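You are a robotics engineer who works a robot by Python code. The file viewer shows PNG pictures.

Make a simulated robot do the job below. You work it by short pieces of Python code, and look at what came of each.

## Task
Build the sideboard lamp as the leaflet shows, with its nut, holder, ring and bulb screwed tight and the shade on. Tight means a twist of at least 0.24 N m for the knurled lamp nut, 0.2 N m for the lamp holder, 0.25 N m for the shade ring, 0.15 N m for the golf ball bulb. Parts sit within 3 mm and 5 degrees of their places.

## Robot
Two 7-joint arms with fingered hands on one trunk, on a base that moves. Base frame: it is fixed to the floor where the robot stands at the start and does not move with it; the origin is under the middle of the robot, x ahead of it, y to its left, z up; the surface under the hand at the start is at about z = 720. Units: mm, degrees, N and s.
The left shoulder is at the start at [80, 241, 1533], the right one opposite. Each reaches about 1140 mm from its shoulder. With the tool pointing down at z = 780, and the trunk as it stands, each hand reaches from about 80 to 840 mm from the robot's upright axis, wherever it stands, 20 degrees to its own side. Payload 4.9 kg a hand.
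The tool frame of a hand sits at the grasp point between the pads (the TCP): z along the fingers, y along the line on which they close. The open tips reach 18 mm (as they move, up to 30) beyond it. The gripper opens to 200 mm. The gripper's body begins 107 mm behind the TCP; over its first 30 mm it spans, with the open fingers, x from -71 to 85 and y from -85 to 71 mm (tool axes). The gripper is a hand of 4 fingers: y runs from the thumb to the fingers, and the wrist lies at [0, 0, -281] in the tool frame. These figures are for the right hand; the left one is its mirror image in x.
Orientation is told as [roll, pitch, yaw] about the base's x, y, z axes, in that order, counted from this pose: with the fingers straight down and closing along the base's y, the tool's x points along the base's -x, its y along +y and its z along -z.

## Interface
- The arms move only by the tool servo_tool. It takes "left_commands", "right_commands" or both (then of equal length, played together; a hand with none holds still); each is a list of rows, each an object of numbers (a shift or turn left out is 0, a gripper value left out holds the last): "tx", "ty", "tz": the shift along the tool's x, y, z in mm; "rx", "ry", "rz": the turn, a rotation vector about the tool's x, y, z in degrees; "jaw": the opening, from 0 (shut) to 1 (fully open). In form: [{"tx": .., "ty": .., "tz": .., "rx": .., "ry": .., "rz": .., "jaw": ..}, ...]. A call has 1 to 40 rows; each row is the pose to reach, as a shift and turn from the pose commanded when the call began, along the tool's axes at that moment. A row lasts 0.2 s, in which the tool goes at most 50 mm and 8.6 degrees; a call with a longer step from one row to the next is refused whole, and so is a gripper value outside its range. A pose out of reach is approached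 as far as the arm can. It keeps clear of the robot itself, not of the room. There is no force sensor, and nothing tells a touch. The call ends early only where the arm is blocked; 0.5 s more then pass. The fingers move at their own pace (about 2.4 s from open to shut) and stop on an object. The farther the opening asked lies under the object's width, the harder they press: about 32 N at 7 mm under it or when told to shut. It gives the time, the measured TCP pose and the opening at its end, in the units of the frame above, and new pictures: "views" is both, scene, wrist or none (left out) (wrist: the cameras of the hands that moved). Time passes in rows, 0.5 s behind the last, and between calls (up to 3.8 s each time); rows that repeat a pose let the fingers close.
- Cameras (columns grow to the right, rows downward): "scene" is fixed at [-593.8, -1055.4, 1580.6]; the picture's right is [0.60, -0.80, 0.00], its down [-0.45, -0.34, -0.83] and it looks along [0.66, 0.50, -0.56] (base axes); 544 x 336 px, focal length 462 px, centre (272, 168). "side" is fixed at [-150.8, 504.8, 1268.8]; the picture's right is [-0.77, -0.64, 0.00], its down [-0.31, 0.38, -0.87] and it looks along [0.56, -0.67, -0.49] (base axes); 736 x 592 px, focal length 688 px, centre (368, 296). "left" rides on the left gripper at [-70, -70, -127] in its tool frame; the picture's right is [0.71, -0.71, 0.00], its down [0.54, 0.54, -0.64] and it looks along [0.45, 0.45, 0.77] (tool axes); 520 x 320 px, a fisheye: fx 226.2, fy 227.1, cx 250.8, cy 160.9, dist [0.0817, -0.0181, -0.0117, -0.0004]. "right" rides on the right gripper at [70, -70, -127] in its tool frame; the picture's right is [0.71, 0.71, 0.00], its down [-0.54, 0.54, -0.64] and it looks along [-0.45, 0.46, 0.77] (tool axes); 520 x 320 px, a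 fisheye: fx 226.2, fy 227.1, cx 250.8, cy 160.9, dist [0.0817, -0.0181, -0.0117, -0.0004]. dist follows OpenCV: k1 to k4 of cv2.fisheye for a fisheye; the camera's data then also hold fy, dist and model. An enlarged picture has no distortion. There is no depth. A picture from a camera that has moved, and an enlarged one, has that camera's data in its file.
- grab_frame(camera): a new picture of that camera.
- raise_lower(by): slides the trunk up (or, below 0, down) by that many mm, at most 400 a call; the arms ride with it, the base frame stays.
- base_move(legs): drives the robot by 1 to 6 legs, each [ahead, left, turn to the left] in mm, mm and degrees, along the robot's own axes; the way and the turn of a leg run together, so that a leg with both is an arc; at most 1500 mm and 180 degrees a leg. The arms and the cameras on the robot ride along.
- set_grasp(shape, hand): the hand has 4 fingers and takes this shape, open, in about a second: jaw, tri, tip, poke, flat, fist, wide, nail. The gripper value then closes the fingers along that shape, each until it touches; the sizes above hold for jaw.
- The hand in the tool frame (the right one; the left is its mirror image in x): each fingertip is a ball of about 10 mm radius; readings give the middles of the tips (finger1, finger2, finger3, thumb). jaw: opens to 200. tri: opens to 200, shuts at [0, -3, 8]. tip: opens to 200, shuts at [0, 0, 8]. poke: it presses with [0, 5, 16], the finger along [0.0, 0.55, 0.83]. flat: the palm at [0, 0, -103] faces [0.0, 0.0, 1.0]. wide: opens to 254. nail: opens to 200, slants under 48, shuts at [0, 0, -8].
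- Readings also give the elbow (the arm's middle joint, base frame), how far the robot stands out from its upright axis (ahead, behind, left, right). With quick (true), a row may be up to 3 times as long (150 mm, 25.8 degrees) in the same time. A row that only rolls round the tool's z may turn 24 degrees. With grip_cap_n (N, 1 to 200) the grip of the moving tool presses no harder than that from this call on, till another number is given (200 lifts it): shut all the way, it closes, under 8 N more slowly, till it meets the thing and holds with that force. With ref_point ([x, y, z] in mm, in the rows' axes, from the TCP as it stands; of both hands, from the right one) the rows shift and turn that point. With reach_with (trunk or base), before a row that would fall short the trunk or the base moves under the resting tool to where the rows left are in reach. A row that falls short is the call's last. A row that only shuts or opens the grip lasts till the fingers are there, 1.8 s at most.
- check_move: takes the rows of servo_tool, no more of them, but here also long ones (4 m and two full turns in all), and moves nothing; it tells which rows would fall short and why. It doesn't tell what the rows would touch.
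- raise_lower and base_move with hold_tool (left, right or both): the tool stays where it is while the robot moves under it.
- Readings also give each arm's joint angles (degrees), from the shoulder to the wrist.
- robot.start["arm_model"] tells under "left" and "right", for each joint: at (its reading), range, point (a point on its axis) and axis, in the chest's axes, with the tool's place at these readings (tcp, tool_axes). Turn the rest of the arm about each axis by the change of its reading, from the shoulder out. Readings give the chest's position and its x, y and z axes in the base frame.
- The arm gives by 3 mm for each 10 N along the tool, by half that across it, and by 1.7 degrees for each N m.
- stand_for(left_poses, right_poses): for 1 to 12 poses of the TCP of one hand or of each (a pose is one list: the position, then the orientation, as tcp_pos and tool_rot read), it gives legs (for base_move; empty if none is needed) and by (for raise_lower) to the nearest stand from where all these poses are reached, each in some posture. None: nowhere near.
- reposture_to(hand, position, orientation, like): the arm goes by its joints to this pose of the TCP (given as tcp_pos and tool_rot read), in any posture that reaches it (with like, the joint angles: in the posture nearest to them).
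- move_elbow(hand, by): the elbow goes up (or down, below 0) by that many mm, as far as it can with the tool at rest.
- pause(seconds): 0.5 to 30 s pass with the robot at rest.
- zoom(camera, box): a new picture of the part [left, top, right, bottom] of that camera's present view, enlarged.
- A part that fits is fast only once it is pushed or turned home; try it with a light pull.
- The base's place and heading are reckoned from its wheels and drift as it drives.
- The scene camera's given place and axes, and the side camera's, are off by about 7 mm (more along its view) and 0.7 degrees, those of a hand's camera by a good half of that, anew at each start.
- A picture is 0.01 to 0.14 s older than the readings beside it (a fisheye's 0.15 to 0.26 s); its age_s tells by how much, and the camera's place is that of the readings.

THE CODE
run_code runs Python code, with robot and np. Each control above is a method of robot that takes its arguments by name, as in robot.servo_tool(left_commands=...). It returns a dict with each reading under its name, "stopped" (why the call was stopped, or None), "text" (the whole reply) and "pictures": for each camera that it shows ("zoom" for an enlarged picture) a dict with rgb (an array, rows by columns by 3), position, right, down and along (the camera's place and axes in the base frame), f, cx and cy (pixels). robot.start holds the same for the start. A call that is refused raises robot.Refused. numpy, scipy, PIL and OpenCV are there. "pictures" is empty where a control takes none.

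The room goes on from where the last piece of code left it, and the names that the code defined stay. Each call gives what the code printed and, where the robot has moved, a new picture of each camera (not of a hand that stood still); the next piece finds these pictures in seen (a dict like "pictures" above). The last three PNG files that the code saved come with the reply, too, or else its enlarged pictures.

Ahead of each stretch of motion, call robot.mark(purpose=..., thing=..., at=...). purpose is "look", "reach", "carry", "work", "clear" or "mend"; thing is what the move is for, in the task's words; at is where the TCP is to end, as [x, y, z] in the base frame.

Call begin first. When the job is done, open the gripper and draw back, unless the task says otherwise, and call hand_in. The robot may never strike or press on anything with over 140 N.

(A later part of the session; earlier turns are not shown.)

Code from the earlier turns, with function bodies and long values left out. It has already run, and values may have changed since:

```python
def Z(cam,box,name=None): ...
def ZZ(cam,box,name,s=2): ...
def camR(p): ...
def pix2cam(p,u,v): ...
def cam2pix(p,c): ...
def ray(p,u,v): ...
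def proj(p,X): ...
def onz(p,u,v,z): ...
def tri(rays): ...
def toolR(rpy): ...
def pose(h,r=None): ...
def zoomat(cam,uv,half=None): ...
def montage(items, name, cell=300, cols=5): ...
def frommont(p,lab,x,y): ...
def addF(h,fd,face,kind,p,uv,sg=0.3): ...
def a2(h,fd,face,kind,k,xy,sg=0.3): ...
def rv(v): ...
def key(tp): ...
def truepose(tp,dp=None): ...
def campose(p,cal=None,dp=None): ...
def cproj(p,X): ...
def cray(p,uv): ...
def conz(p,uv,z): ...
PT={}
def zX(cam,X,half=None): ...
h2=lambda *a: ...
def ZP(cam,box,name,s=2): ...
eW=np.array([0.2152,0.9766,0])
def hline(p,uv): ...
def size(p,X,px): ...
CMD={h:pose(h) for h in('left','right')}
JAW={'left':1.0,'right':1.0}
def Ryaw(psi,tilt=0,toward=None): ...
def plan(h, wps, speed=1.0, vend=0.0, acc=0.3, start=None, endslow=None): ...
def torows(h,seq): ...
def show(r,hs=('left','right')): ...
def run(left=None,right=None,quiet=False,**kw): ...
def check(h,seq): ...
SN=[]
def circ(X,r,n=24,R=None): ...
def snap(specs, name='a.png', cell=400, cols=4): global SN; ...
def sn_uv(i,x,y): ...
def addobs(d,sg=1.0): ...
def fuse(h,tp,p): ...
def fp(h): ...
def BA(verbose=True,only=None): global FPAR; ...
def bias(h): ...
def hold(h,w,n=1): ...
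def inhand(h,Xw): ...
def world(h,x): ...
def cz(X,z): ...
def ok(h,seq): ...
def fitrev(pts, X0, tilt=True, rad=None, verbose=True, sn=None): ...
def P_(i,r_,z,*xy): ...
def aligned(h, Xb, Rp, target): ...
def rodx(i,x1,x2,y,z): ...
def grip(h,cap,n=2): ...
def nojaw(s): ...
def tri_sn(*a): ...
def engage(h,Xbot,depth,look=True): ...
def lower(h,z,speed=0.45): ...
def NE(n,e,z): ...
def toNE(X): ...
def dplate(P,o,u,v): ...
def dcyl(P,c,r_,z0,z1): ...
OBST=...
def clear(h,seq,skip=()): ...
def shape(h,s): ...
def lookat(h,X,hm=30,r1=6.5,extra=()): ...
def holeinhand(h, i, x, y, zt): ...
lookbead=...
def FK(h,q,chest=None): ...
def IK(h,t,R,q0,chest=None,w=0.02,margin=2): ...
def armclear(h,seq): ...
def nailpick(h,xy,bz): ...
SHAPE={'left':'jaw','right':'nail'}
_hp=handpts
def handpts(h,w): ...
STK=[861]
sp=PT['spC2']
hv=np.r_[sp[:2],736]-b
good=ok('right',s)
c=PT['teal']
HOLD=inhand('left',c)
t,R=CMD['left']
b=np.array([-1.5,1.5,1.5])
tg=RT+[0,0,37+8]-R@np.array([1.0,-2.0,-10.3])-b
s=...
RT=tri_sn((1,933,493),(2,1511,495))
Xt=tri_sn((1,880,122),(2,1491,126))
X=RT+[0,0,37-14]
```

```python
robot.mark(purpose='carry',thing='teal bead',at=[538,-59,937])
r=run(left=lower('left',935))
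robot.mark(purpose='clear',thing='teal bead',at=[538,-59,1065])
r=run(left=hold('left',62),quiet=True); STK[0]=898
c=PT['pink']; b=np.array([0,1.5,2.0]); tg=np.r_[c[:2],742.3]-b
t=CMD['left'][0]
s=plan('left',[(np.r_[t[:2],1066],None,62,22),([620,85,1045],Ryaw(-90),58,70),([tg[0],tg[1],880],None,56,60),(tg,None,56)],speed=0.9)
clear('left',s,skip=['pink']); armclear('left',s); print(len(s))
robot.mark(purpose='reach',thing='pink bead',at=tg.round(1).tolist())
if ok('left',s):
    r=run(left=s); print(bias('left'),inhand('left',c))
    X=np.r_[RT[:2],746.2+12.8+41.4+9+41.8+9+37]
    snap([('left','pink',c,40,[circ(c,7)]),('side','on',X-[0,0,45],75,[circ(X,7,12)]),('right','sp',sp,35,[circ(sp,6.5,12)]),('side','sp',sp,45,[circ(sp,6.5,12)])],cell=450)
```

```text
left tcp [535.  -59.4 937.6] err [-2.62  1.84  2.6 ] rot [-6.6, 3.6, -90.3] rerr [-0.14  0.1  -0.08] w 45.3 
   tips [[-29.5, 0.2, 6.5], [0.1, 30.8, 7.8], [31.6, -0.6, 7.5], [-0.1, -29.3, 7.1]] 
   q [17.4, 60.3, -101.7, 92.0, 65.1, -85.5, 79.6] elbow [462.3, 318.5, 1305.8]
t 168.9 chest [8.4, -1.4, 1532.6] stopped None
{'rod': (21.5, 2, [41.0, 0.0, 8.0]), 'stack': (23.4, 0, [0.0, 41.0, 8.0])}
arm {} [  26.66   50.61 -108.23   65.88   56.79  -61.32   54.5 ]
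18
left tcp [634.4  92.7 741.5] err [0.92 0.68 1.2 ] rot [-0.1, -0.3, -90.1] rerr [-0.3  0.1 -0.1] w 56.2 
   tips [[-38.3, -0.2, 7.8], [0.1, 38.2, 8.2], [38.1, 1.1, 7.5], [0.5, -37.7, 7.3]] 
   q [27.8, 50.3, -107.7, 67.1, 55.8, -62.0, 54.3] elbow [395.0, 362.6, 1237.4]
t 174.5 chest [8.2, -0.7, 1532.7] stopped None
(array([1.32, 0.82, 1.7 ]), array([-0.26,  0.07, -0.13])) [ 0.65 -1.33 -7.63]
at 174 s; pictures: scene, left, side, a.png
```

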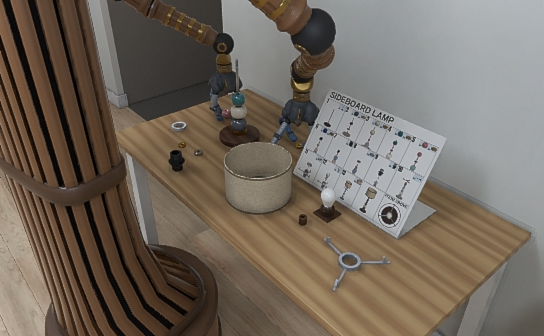

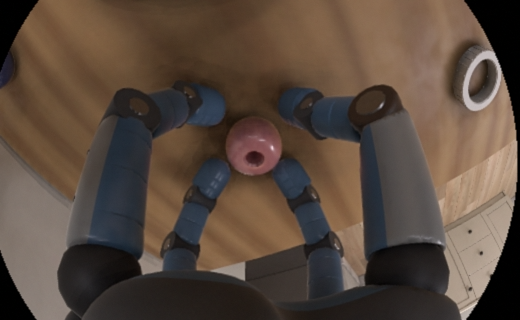

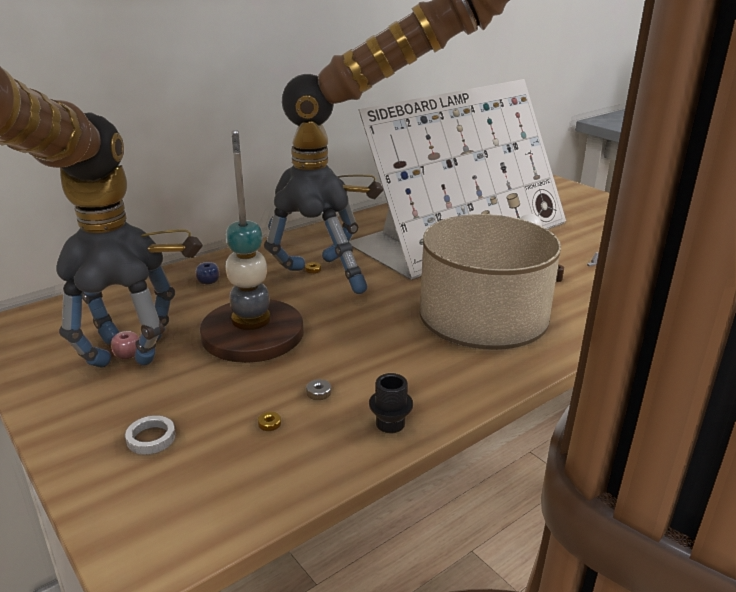

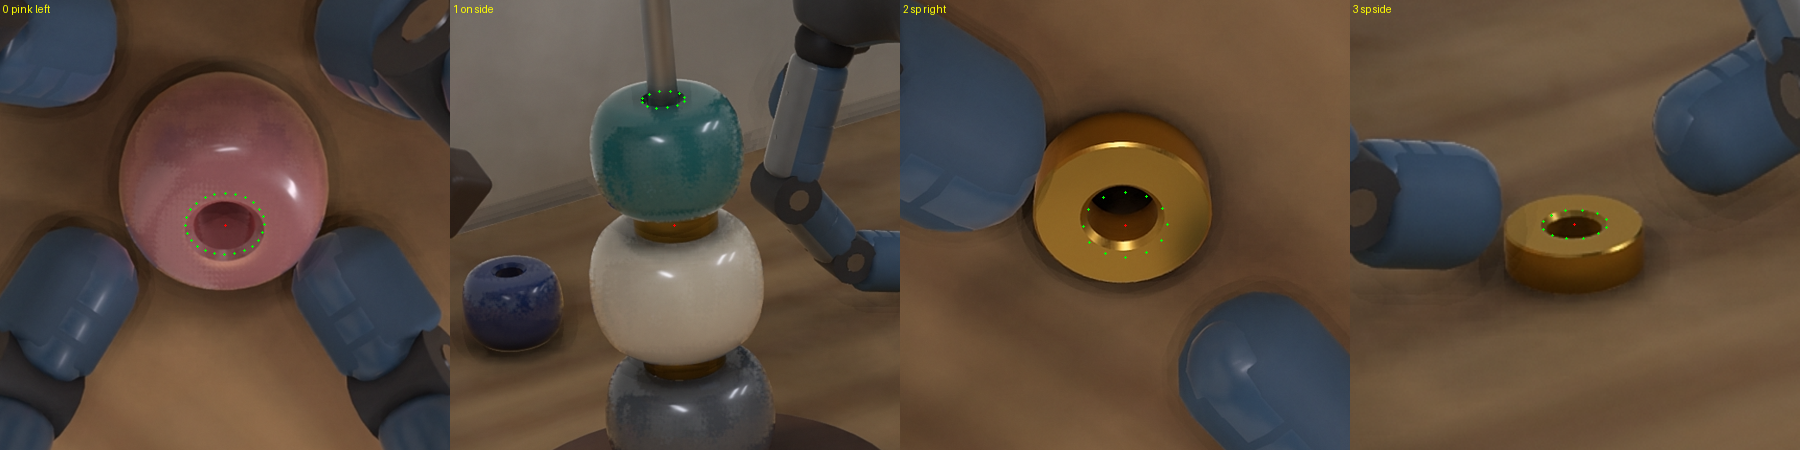

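```python
x=holeinhand('right',2,1120,217,6.3); print(x)
d=CMD['right'][1]@np.r_[x[:2],0]
robot.mark(purpose='reach',thing='brass spacer',at=[float(sp[0]),float(sp[1]),722.8])
if nailpick('right',CMD['right'][0][:2]+d[:2],0.6):
    b=np.array([-1.0,2.2,1.5]); tg=np.r_[RT[:2],1037.5]-b; t=CMD['right'][0]
    s=nojaw(plan('right',[(t+[0,15,130],None,None,60),([595,-205,1062],Ryaw(-10),None,60),(np.r_[tg[:2],1058],Ryaw(0),None,18),(tg,None,None)],speed=0.8,acc=0.16))
    JAW['right']=.12; clear('right',s); JAW['right']=0
    if ok('right',s):
        r=run(right=s); print(bias('right'))
        X=world('right',[0,0,-7]); lookat('right',X,28,6.5,[circ(X,13.8,24),circ(X-[0,0,9],13.8,24)])
```

```text
[-0.23  0.89  6.3 ]
shut 24.6 [618.9, -269.7, 720.3] [[140.1, -0.1, -8.7], [0.4, 20.7, -9.0], [-137.6, -0.2, -7.2], [0.4, -21.6, -9.0]]
lift 24.7 [[120.3, 0.3, 4.4], [0.4, 20.7, -9.0], [-119.9, 0.3, 4.1], [-0.2, -19.5, -9.3]]
{'leaf': (31.7, 0, [72.0, -72.0, -130.0]), 'wall': (38.9, 0, [-145.0, 0.0, -11.0]), 'rod': (10.8, 18, [0.0, 22.0, -8.0])}
right tcp [ 535.5  -56.8 1037.4] err [-2.18  2.67  1.4 ] rot [0.1, -0.1, 0.0] rerr [ 0.1 -0.1  0. ] w 24.7 
   tips [[120.3, 0.3, 4.4], [0.4, 20.7, -9.0], [-121.0, 0.4, 3.4], [-0.2, -19.5, -9.3]] 
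   q [37.2, 69.0, -104.6, 115.6, 64.4, -86.6, -8.1] elbow [432.8, -459.0, 1363.2]
t 182.4 chest [7.2, -0.7, 1532.0] stopped None
(array([-1.74,  2.72,  1.94]), array([ 0.18, -0.12, -0.01]))
at 182 s; pictures: scene, right, side, a.png
```

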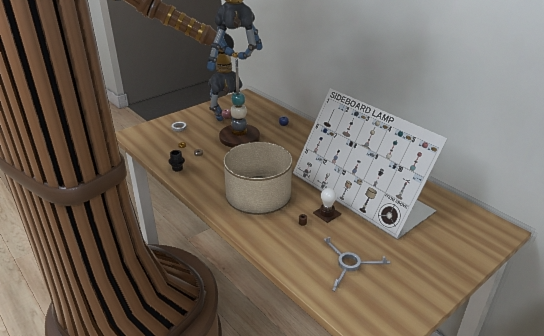

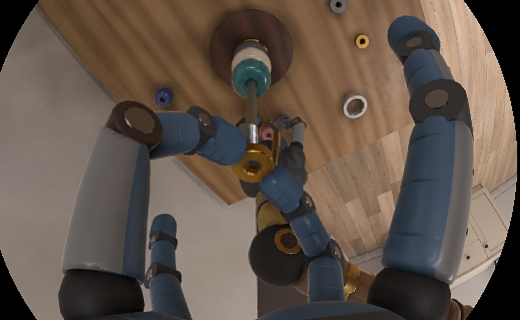

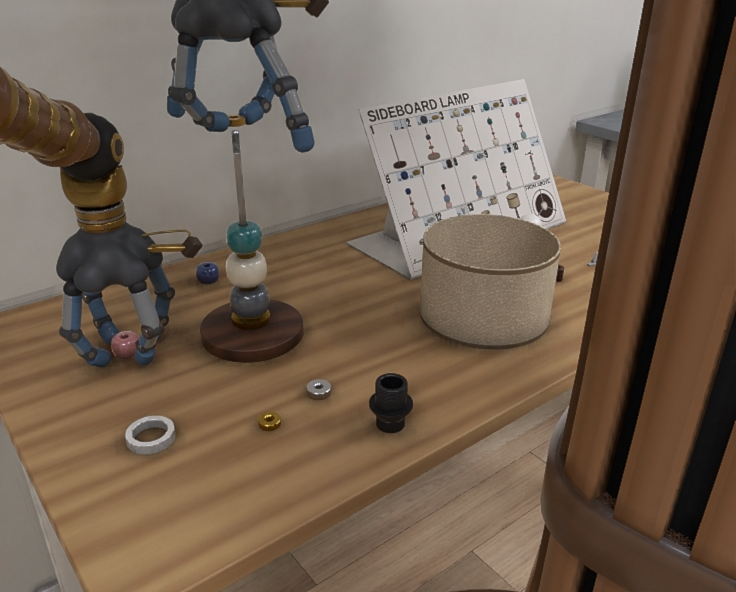

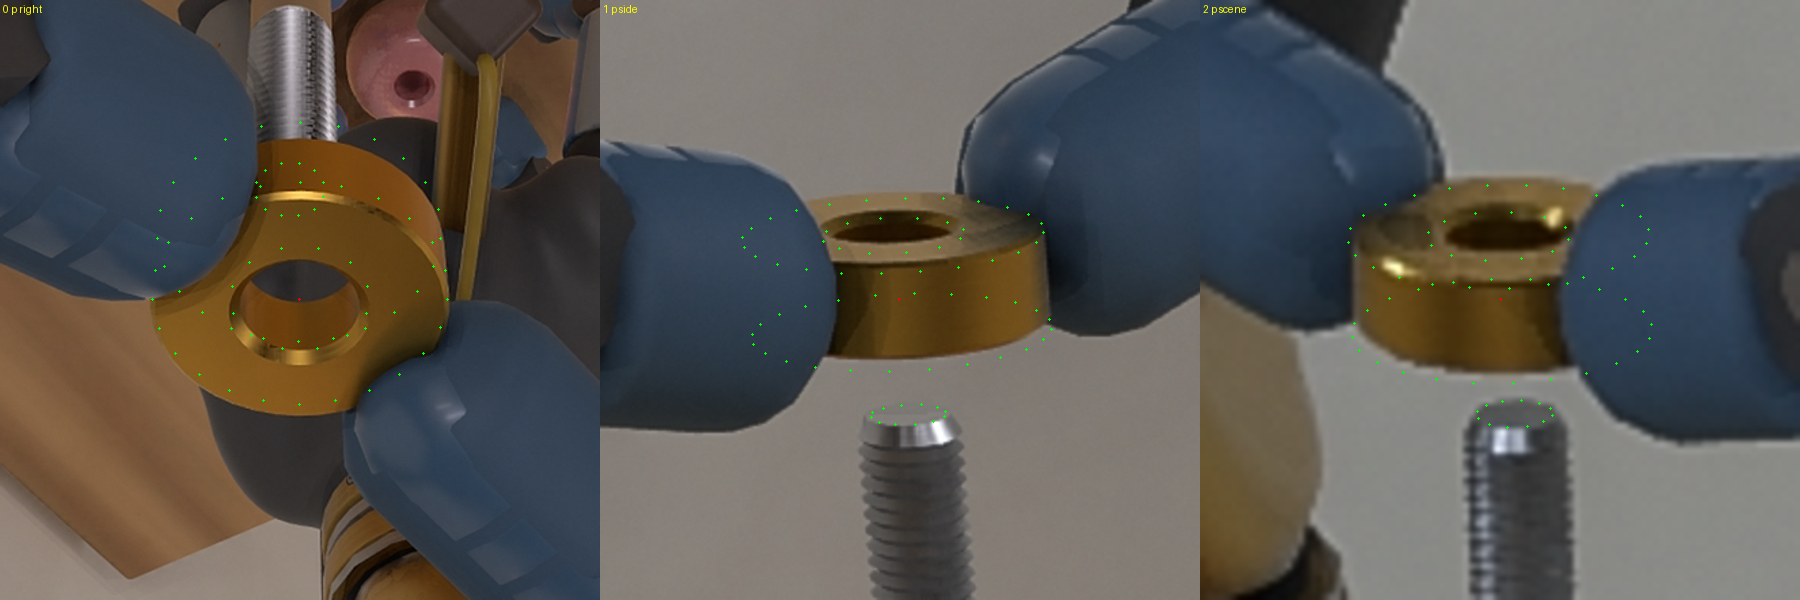

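```python
RT=tri_sn((1,909,413),(2,1515,413))
Xt=tri_sn((1,891,226),(2,1506,225))
engage('right',Xt-[0,0,9],15)
X=RT+[0,0,9-15]; lookat('right',X,28,6.5,[circ(X,13.8,24),circ(X-[0,0,9],13.8,24)])
```

```text
tri [ 536.64  -57.34 1028.06] [0.0, 0.0]
tri [ 536.63  -57.1  1045.75] [0.1, 0.1]
shift [ 0.01 -0.24 -8.69]
right tcp [ 537.4  -58.  1015.2] err [-0.3   1.71  2.89] rot [0.1, -0.1, 0.0] rerr [ 0.1 -0.1  0. ] w 24.7 
   tips [[120.3, 0.3, 4.4], [0.4, 20.7, -9.0], [-121.0, 0.4, 3.4], [-0.2, -19.5, -9.3]] 
   q [37.3, 67.5, -106.2, 113.7, 62.5, -85.1, -9.2] elbow [428.6, -454.3, 1350.2]
t 183.9 chest [7.1, -0.6, 1532.0] stopped None
(array([-0.6 ,  1.72,  2.13]), array([ 0.12, -0.11,  0.05]))
at 184 s; pictures: scene, right, side, a.png
```

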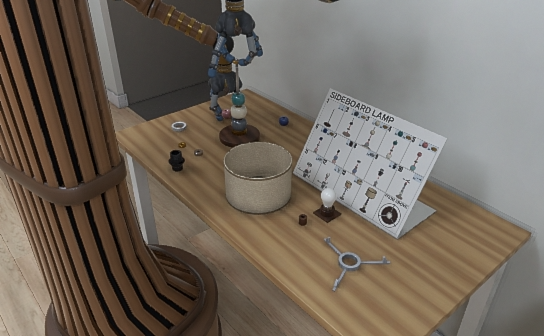

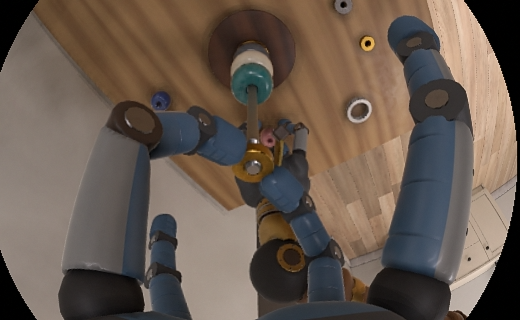

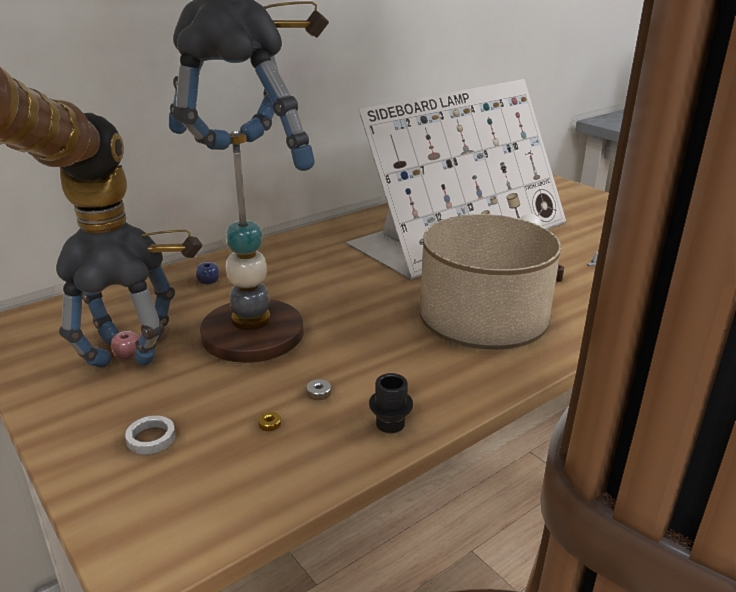

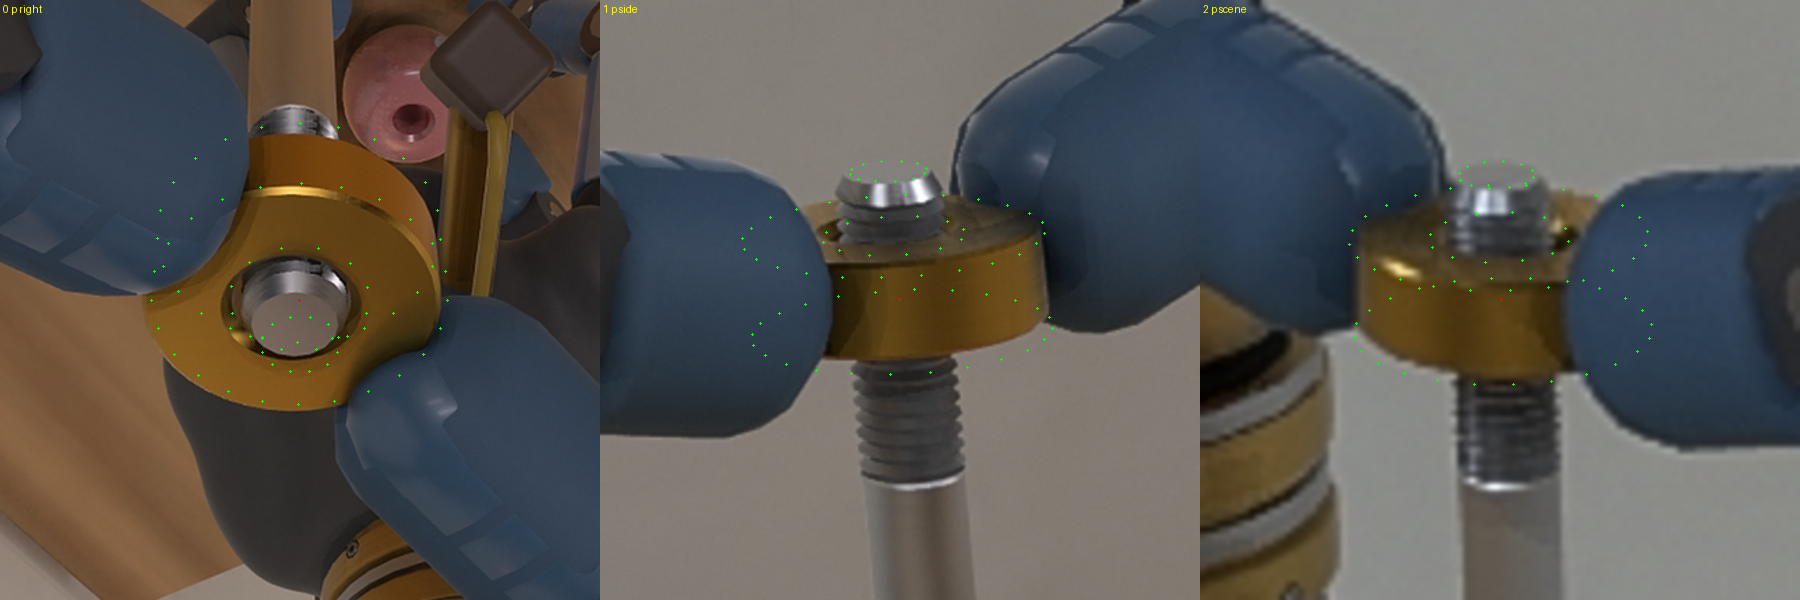

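```python
robot.mark(purpose='carry',thing='brass spacer',at=[537,-57,936])
r=run(right=lower('right',934.5))
robot.mark(purpose='clear',thing='brass spacer',at=[575,-95,1068])
t=CMD['right'][0]; JAW['right']=.2
r=run(right=hold('right',40)+plan('right',[(np.r_[t[:2],1052],None,40,15),(np.r_[t[0]+40,t[1]-35,1068],None,40)],speed=0.9),quiet=True)
shape('right','jaw'); SHAPE['right']='jaw'; STK[0]=907
c=PT['blue2']; b=np.array([0,1.5,1.5]); tg=np.r_[c[:2],742.3]-b
s=plan('right',[([705,-135,1050],None,90,50),([tg[0],tg[1],880],None,56,60),(tg,None,56)],speed=0.7)
clear('right',s,skip=['blue']); armclear('right',s); print(len(s))
robot.mark(purpose='reach',thing='blue bead',at=tg.round(1).tolist())
if ok('right',s):
    r=run(right=s); print(bias('right'),inhand('right',c))
    X=np.r_[RT[:2],746.2+12.8+41.4+9+41.8+9+37+9]
    snap([('right','blue',c,40,[circ(c,7)]),('side','on',X-[0,0,25],55,[circ(X,6.5,12)])],cell=450)
```

```text
right tcp [537.6 -56.3 935. ] err [-0.1   3.41  0.5 ] rot [0.2, -0.2, 0.0] rerr [ 0.2 -0.2  0. ] w 23.8 
   tips [[120.3, 0.3, 4.4], [1.2, 21.4, -7.9], [-121.0, 0.4, 3.4], [-0.2, -19.5, -9.3]] 
   q [36.8, 62.9, -111.7, 106.8, 56.9, -79.2, -11.5] elbow [415.2, -441.3, 1313.8]
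t 185.9 chest [7.5, 1.2, 1532.9] stopped None
right tcp [ 577.9  -91.1 1069.1] err [0.2  3.61 1.1 ] rot [0.0, 0.0, 0.1] rerr [0.  0.  0.1] w 190.0 
   tips [[111.3, -0.2, 7.7], [-0.1, 107.5, 8.4], [-109.9, -1.0, 7.3], [-0.1, -107.7, 8.4]] 
   q [39.8, 71.5, -100.8, 112.8, 68.6, -87.6, -14.8] elbow [431.8, -478.7, 1385.2]
t 189.9 chest [7.7, 0.9, 1533.3] stopped None
{'wall': (35.4, 15, [-73.0, 0.0, -48.0])}
arm {} [  16.2    52.77 -100.24   42.94   68.5   -57.36  -53.43]
16
right tcp [ 724.9 -122.7  742.3] err [-1.21  2.77  1.5 ] rot [0.0, 0.0, 0.1] rerr [0.  0.  0.1] w 55.6 
   tips [[36.5, 0.2, 8.5], [-0.1, 36.9, 8.0], [-37.2, 0.1, 7.6], [0.3, -37.7, 7.7]] 
   q [17.6, 52.7, -100.2, 46.4, 66.3, -58.5, -51.0] elbow [427.6, -305.7, 1255.4]
t 193.9 chest [9.2, -0.4, 1531.4] stopped None
(array([-1.92,  2.88,  1.6 ]), array([0.03, 0.02, 0.06])) [-1.92 -1.38 -7.  ]
at 194 s; pictures: scene, right, side, a.png
```

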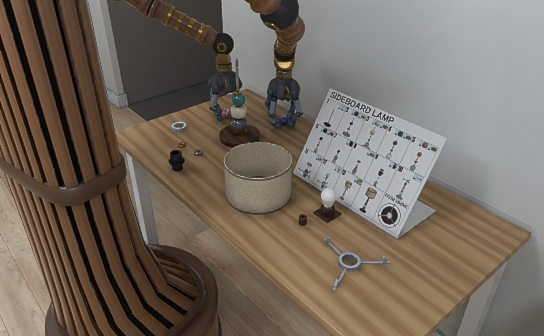

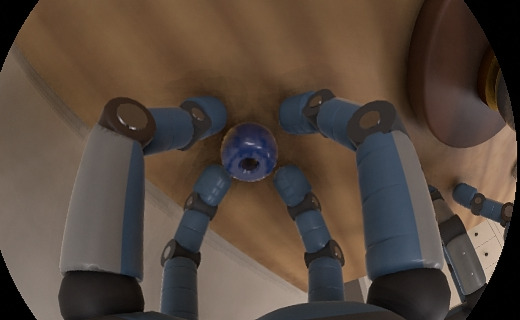

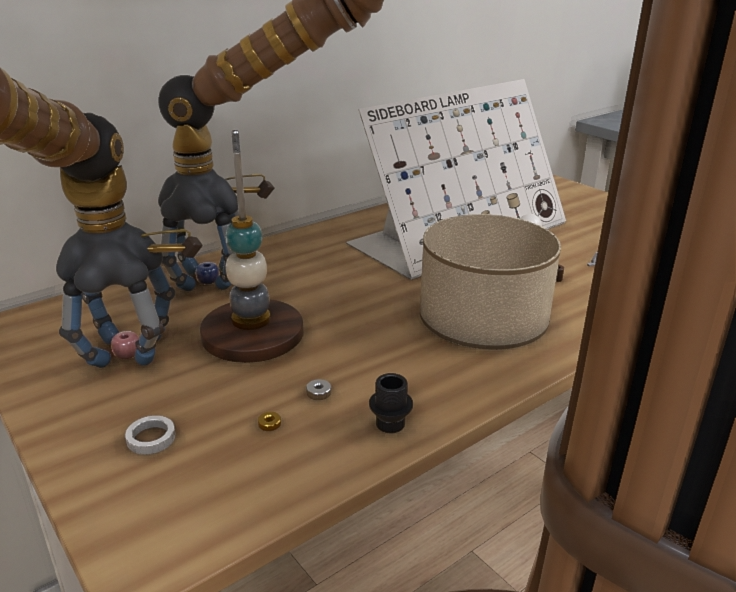

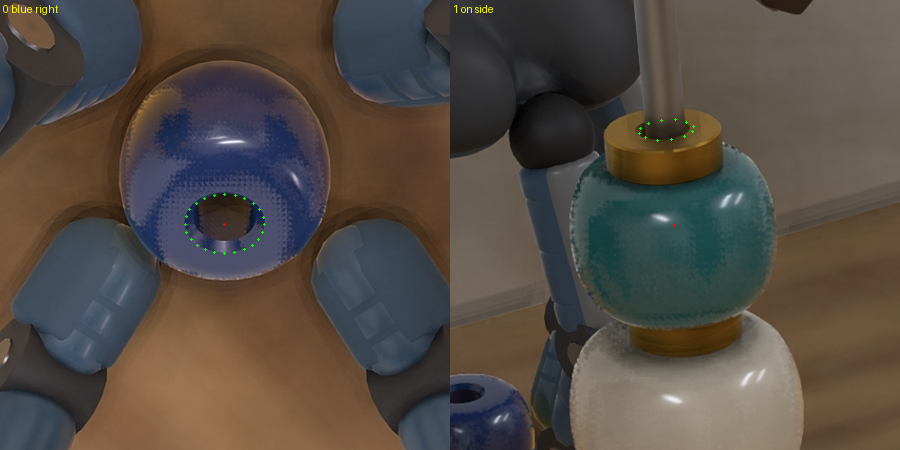

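```python
robot.mark(purpose='reach',thing='pink bead',at=CMD['left'][0].round(1).tolist())
grip('left',12); del OBST['pink']
t,R=CMD['left']; b=np.array([-0.8,2.0,2.3]); tg=np.r_[RT[:2],1028+22+7]-b
robot.mark(purpose='carry',thing='pink bead',at=tg.round(1).tolist())
s=nojaw(plan('left',[(t+[-3,0,170],None,None,70),([615,65,1078],None,None,55),(np.r_[tg[:2],1074],None,None,17),(tg,None,None)],speed=0.85,acc=0.2))
JAW['left']=35/200; clear('left',s); JAW['left']=0
if ok('left',s):
    r=run(left=s); print(bias('left'))
    X=world('left',[0,0,-7.6]); lookbead('left',X,29.6,19.5,34)
```

```text
grip w 34.0 [[-24.9, -0.2, 8.1], [-0.6, 27.0, 8.1], [28.6, 1.0, 7.6], [0.9, -25.3, 8.1]]
{'rod': (16.8, 17, [28.0, 0.0, 8.0]), 'stack': (35.1, 1, [-72.0, -72.0, -130.0])}
left tcp [ 536.1  -59.4 1055.5] err [-1.34 -0.06  0.8 ] rot [-0.1, -0.3, -90.1] rerr [-0.3  0.1 -0.1] w 34.4 
   tips [[-24.9, -0.2, 8.1], [-0.2, 27.2, 7.9], [27.8, 0.5, 7.3], [0.9, -25.3, 8.1]] 
   q [21.8, 65.8, -96.6, 107.9, 64.9, -91.2, 87.1] elbow [474.5, 352.5, 1347.7]
t 199.7 chest [7.7, -0.2, 1533.4] stopped None
(array([-1.19,  0.76,  1.72]), array([-0.27,  0.1 , -0.11]))
at 200 s; pictures: scene, left, side, a.png
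```

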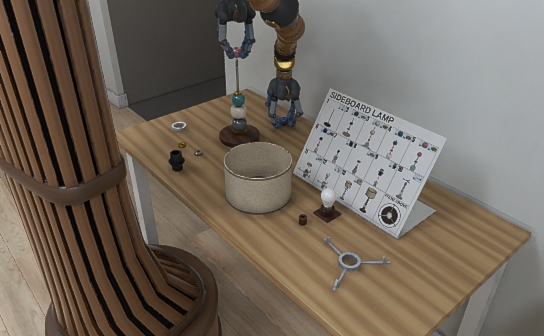

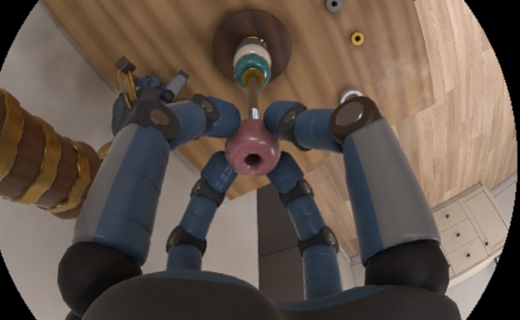

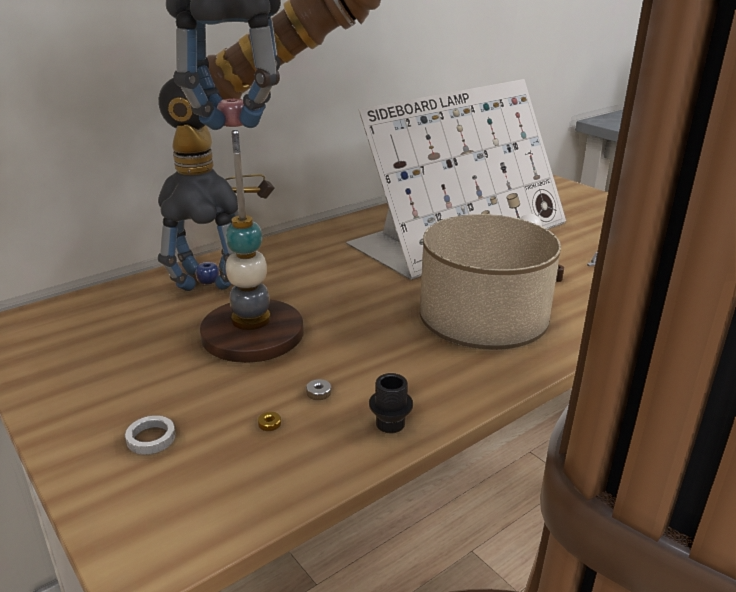

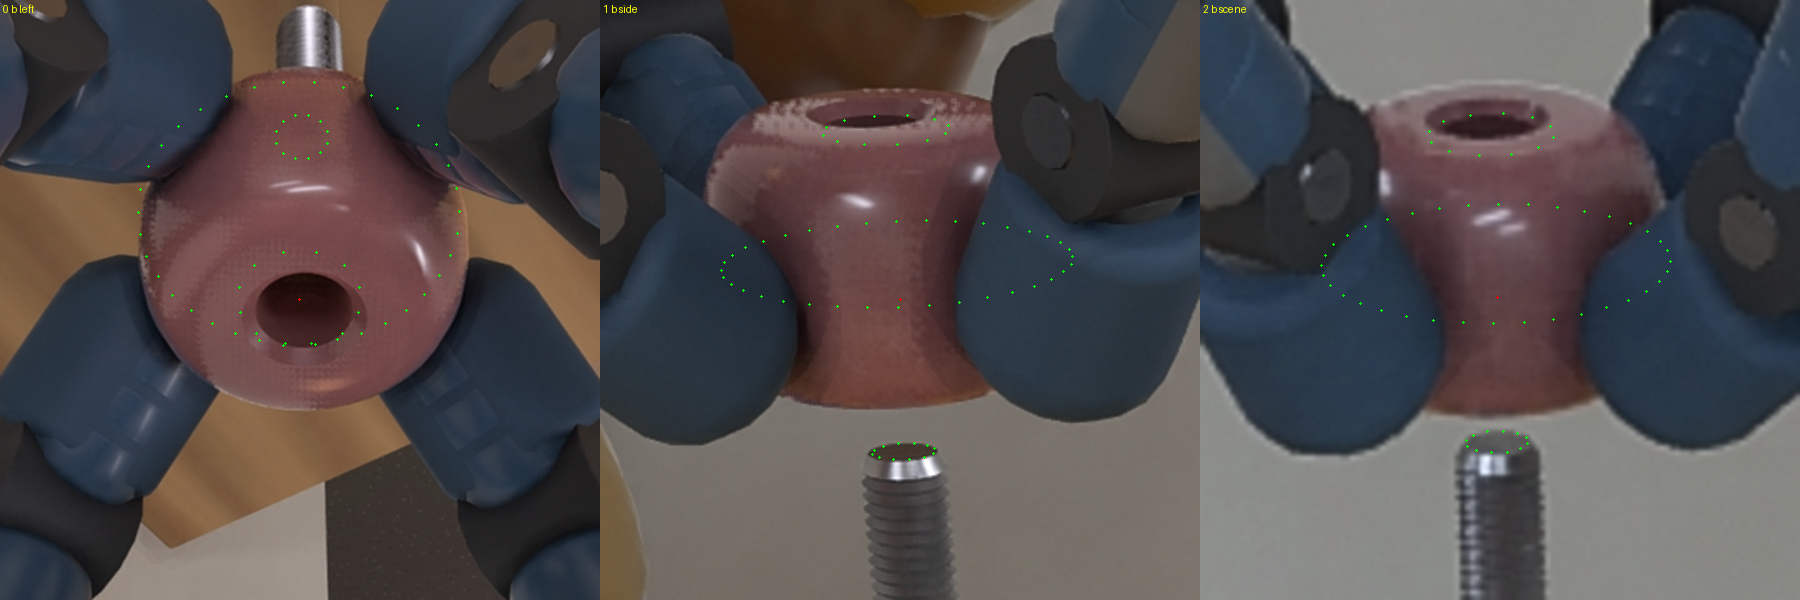

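```python
RT=tri_sn((1,902,451),(2,1496,442))
Xt=tri_sn((1,866,114),(2,1487,119))
engage('left',Xt-[0,0,29.6],14)
X=RT+[0,0,29.6-14]; lookbead('left',X,29.6,19.5,34)
```

```text
tri [ 536.66  -57.15 1028.09] [0.1, 0.1]
tri [ 537.45  -57.03 1065.54] [0.4, 0.4]
shift [-0.78 -0.12 -7.85]
left tcp [ 535.6  -58.1 1035.3] err [-1.06  1.36  2.45] rot [-0.1, -0.3, -90.1] rerr [-0.3  0.1 -0.1] w 34.4 
   tips [[-24.9, -0.2, 8.1], [-0.2, 27.2, 7.9], [27.8, 0.5, 7.3], [0.9, -25.3, 8.1]] 
   q [22.0, 65.1, -98.3, 106.7, 63.6, -89.4, 86.6] elbow [468.5, 355.0, 1340.7]
t 201.3 chest [7.6, -0.3, 1532.5] stopped None
(array([-0.44,  1.65,  2.41]), array([-0.27,  0.04, -0.1 ]))
at 201 s; pictures: scene, left, side, a.png
```

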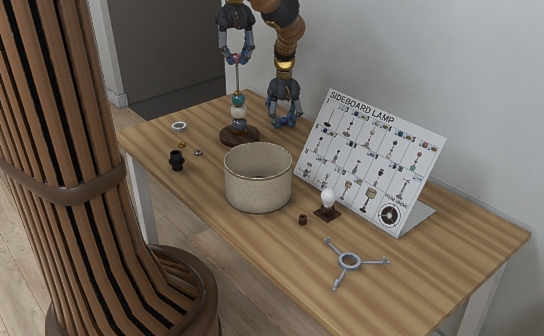

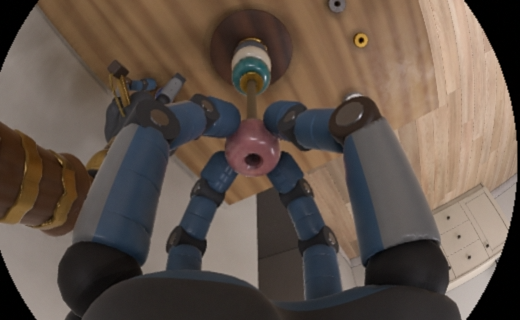

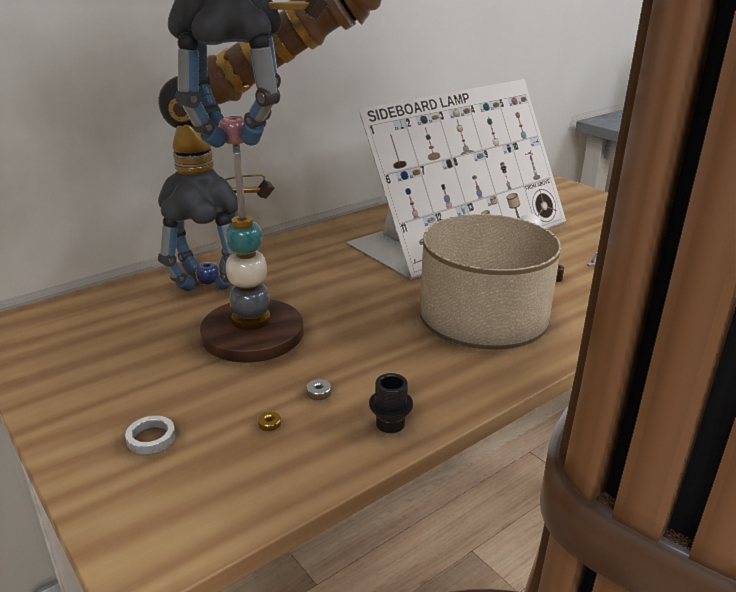

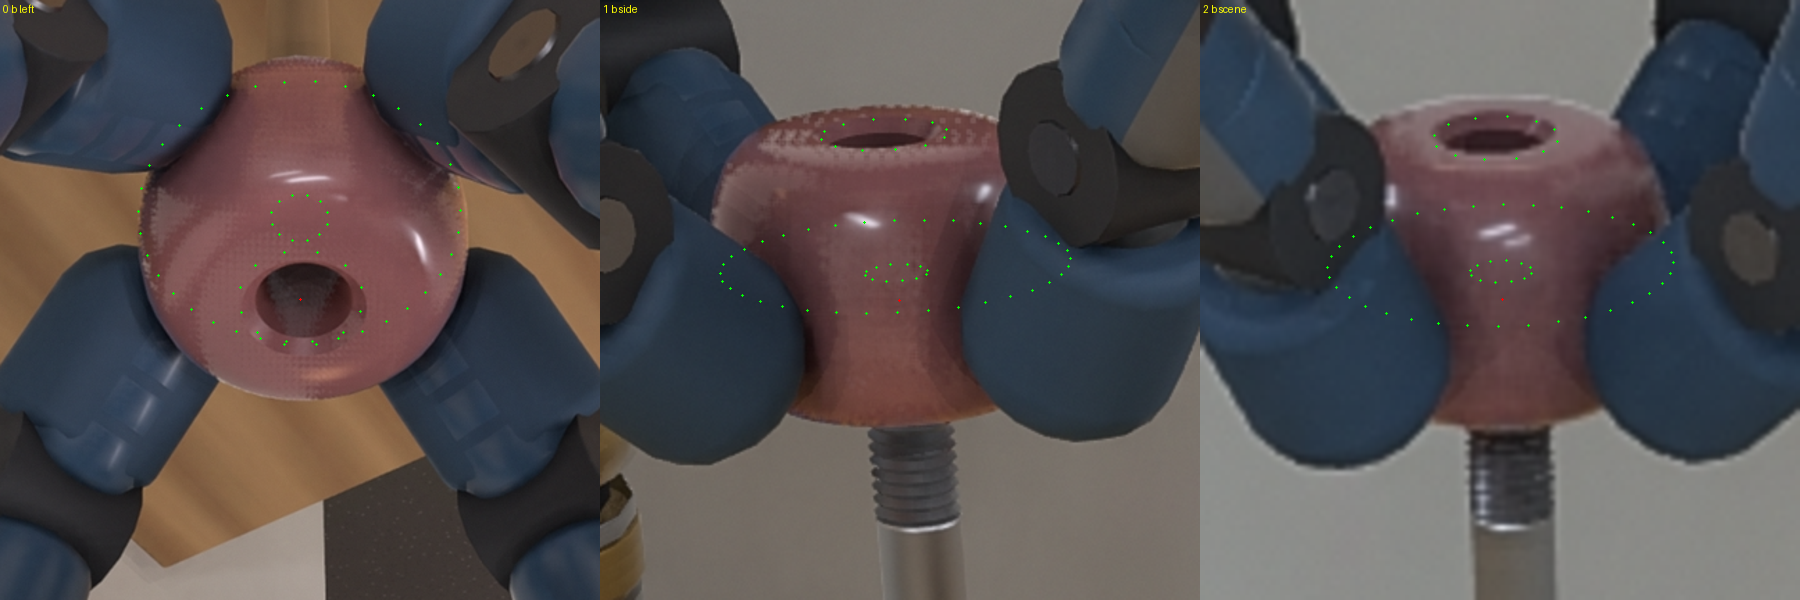

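```python
robot.mark(purpose='carry',thing='pink bead',at=[537,-57,934])
r=run(left=lower('left',932))
robot.mark(purpose='clear',thing='pink bead',at=[490,-20,1068])
t=CMD['left'][0]; JAW['left']=54/200; STK[0]=937
r=run(left=hold('left',54)+plan('left',[(np.r_[t[:2],1062],None,54,15),(np.r_[t[0]-50,t[1]+38,1068],None,54)],speed=0.9),quiet=True)
shape('left','nail'); SHAPE['left']='nail'
sp=PT['spB']; b=np.array([0,1.0,1.7]); hv=np.r_[sp[:2],736]-b
s=plan('left',[([385,55,1045],None,110,60),(np.r_[hv[:2],880],None,38,50),(hv,None,38)],speed=0.6)
clear('left',s,skip=['spB']); armclear('left',s); print(len(s))
robot.mark(purpose='reach',thing='brass spacer',at=hv.round(1).tolist())
if ok('left',s):
    r=run(left=s); print(bias('left'),inhand('left',sp))
    X=np.r_[RT[:2],746.2+12.8+41.4+9+41.8+9+37+9+29.6]
    snap([('left','sp',sp,35,[circ(sp,6.5,12)]),('side','sp',sp,45,[circ(sp,6.5,12)]),('scene','on',X-[0,0,25],55,[circ(X,7,12)])],cell=450)
```

```text
left tcp [537.  -58.2 933.1] err [0.34 1.26 1.1 ] rot [-0.1, -0.3, -90.1] rerr [-0.3  0.1 -0.1] w 33.7 
   tips [[-24.9, -0.2, 8.1], [0.9, 28.1, 7.9], [27.8, 0.5, 7.3], [0.9, -25.3, 8.1]] 
   q [21.5, 59.3, -104.2, 98.4, 57.1, -81.9, 83.0] elbow [448.1, 342.1, 1299.4]
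t 203.5 chest [7.5, -0.4, 1532.5] stopped None
left tcp [ 485.5  -21.  1071.8] err [-1.16  0.46  3.8 ] rot [-0.1, -0.3, -90.2] rerr [-0.3  0.1 -0.2] w 192.2 
   tips [[-134.5, -0.2, -4.5], [0.2, 107.8, 8.7], [136.4, 0.2, -5.9], [-0.3, -108.7, 8.5]] 
   q [27.9, 66.3, -99.5, 118.9, 64.6, -93.3, 92.1] elbow [460.1, 396.0, 1346.4]
t 207.6 chest [7.3, -0.1, 1532.0] stopped None
{'nut': (30.5, 17, [-128.0, 0.0, -30.0])}
arm {} [  40.65   49.2  -135.75  100.33   35.51  -65.41   90.32]
18
left tcp [364.1  68.8 734.8] err [-0.04  1.18  0.5 ] rot [-0.1, -0.3, -90.2] rerr [-0.3  0.1 -0.2] w 38.4 
   tips [[-145.4, -0.3, -13.7], [0.2, 28.8, -7.9], [145.8, -0.1, -13.2], [-0.2, -28.7, -8.2]] 
   q [42.2, 49.0, -136.3, 101.1, 34.7, -65.6, 89.8] elbow [335.9, 432.6, 1214.9]
t 211.7 chest [6.5, 0.9, 1532.6] stopped None
(array([-0.61,  1.65,  1.13]), array([-0.27,  0.09, -0.21])) [-0.62  0.62  6.44]
at 212 s; pictures: scene, left, side, a.png
```

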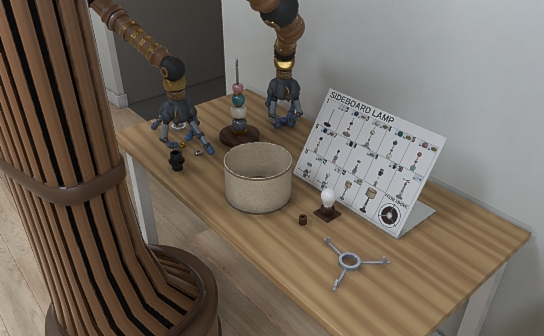

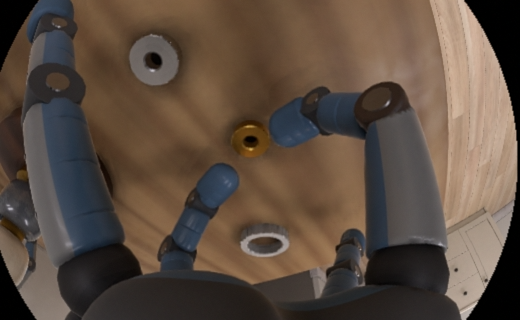

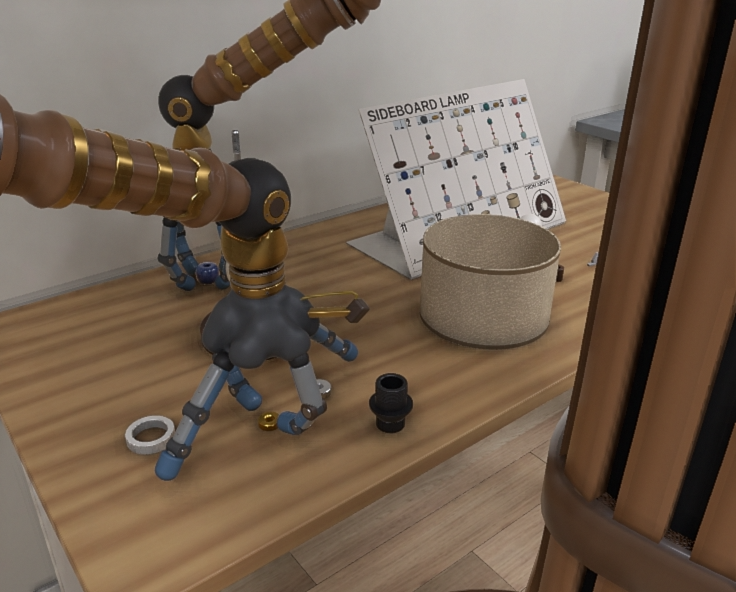

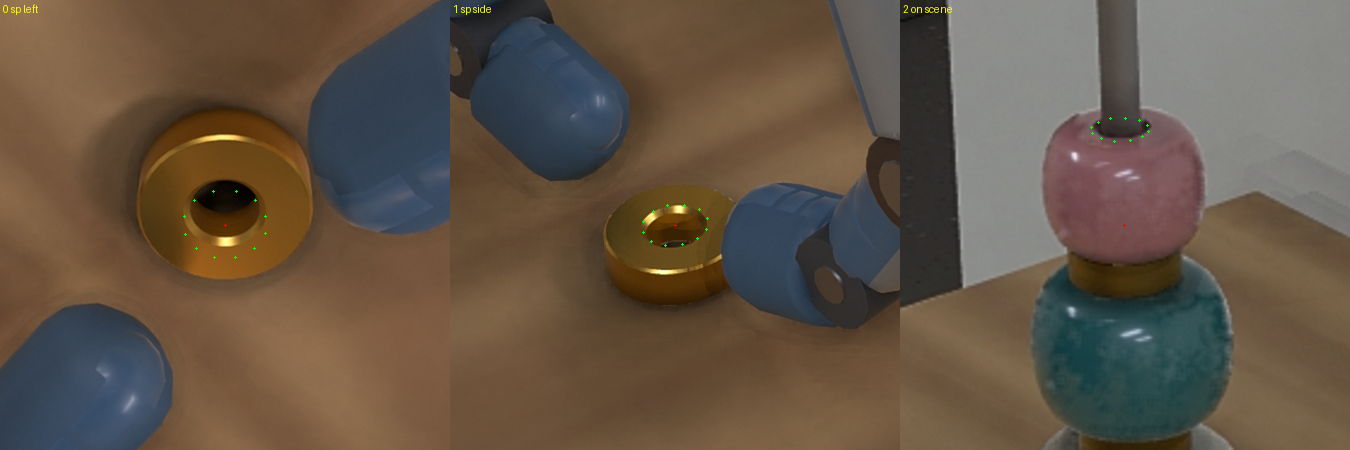

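```python
snap([('left','spB',sp,22,[circ(sp,6.5,12)]),('left','nut',PT['nut'],22,[circ(PT['nut'],6.3,12)]),('left','ring',PT['ring'],35,[circ(PT['ring'],28,24)])],cell=600)
```

```text
at 212 s; pictures: a.png
```

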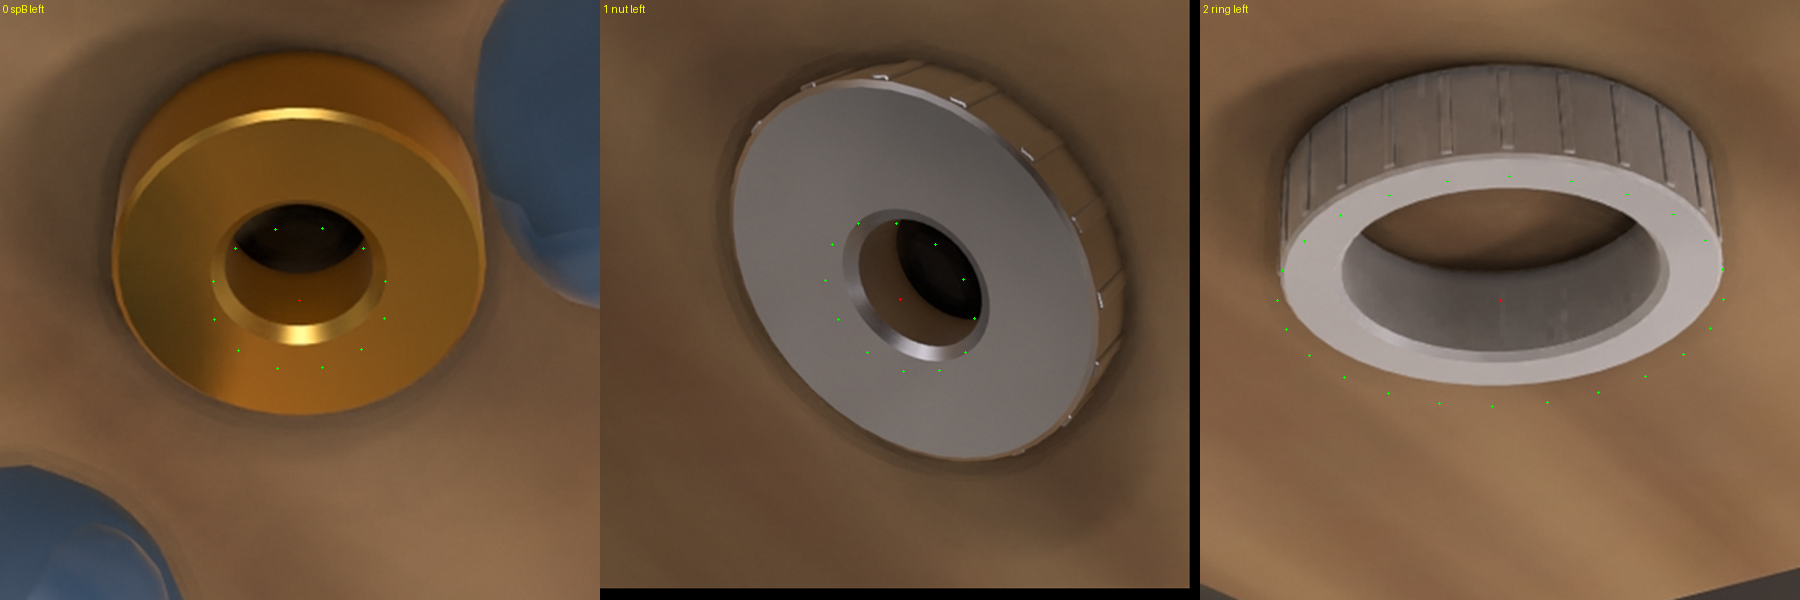

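```python
def resect(*a):
    A=np.zeros((3,3));bb=np.zeros(3)
    for i,x,y,X in a:
        o,d=cray(SN[i][1],sn_uv(i,x,y)); M=np.eye(3)-np.outer(d,d); A+=M; bb+=M@(X-o)
    return np.linalg.solve(A,bb)
dl=resect((0,299,274,sp),(1,916,286,PT['nut']),(2,1502,280,PT['ring'])); print(dl)
tt=fp('left')[0]+dl; bb=tt-CMD['left'][0]; print(tt,bb)
robot.mark(purpose='reach',thing='brass spacer',at=[float(sp[0]),float(sp[1]),722.8])
del OBST['spB']
if nailpick('left',sp[:2]-bb[:2],bb[2]):
    b=np.array([-1.0,1.2,1.7]); tg=np.r_[RT[:2],1037.5]-b; t=CMD['left'][0]
    s=nojaw(plan('left',[(t+[5,0,140],None,None,60),([440,30,1062],None,None,60),(np.r_[tg[:2],1058],None,None,18),(tg,None,None)],speed=0.8,acc=0.16))
    JAW['left']=.12; clear('left',s); JAW['left']=0
    if ok('left',s):
        r=run(left=s); print(bias('left'))
        X=world('left',[0,0,-7]); lookat('left',X,28,6.5,[circ(X,13.8,24),circ(X-[0,0,9],13.8,24)])
```

```text
[0.47 0.11 2.64]
[364.    69.38 738.07] [-0.14  1.76  3.77]
shut 26.6 [363.4, 66.0, 721.1] [[-143.2, 0.6, -9.3], [0.5, 21.1, -9.3], [143.1, 0.3, -10.1], [0.2, -22.0, -9.0]]
lift 24.5 [[-129.4, 0.1, -1.2], [0.0, 21.2, -8.2], [130.2, 0.0, -1.3], [0.2, -21.6, -7.6]]
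{'rod': (11.5, 18, [0.0, -22.0, -8.0])}
left tcp [ 537.2  -56.4 1037.1] err [-0.46  1.95  1.3 ] rot [-0.1, -0.3, -90.0] rerr [-0.3  0.1 -0. ] w 0.0 
   tips [[-145.0, -0.2, -12.6], [-0.1, 8.7, -7.4], [145.3, -0.3, -12.5], [0.3, -7.8, -7.8]] 
   q [22.1, 65.3, -98.2, 106.8, 63.9, -89.5, 86.5] elbow [472.2, 354.6, 1341.4]
t 219.2 chest [6.3, 0.1, 1532.5] stopped None
(array([0.42, 1.75, 2.26]), array([-0.3 ,  0.02, -0.02]))
at 219 s; pictures: scene, left, side, a.png
```

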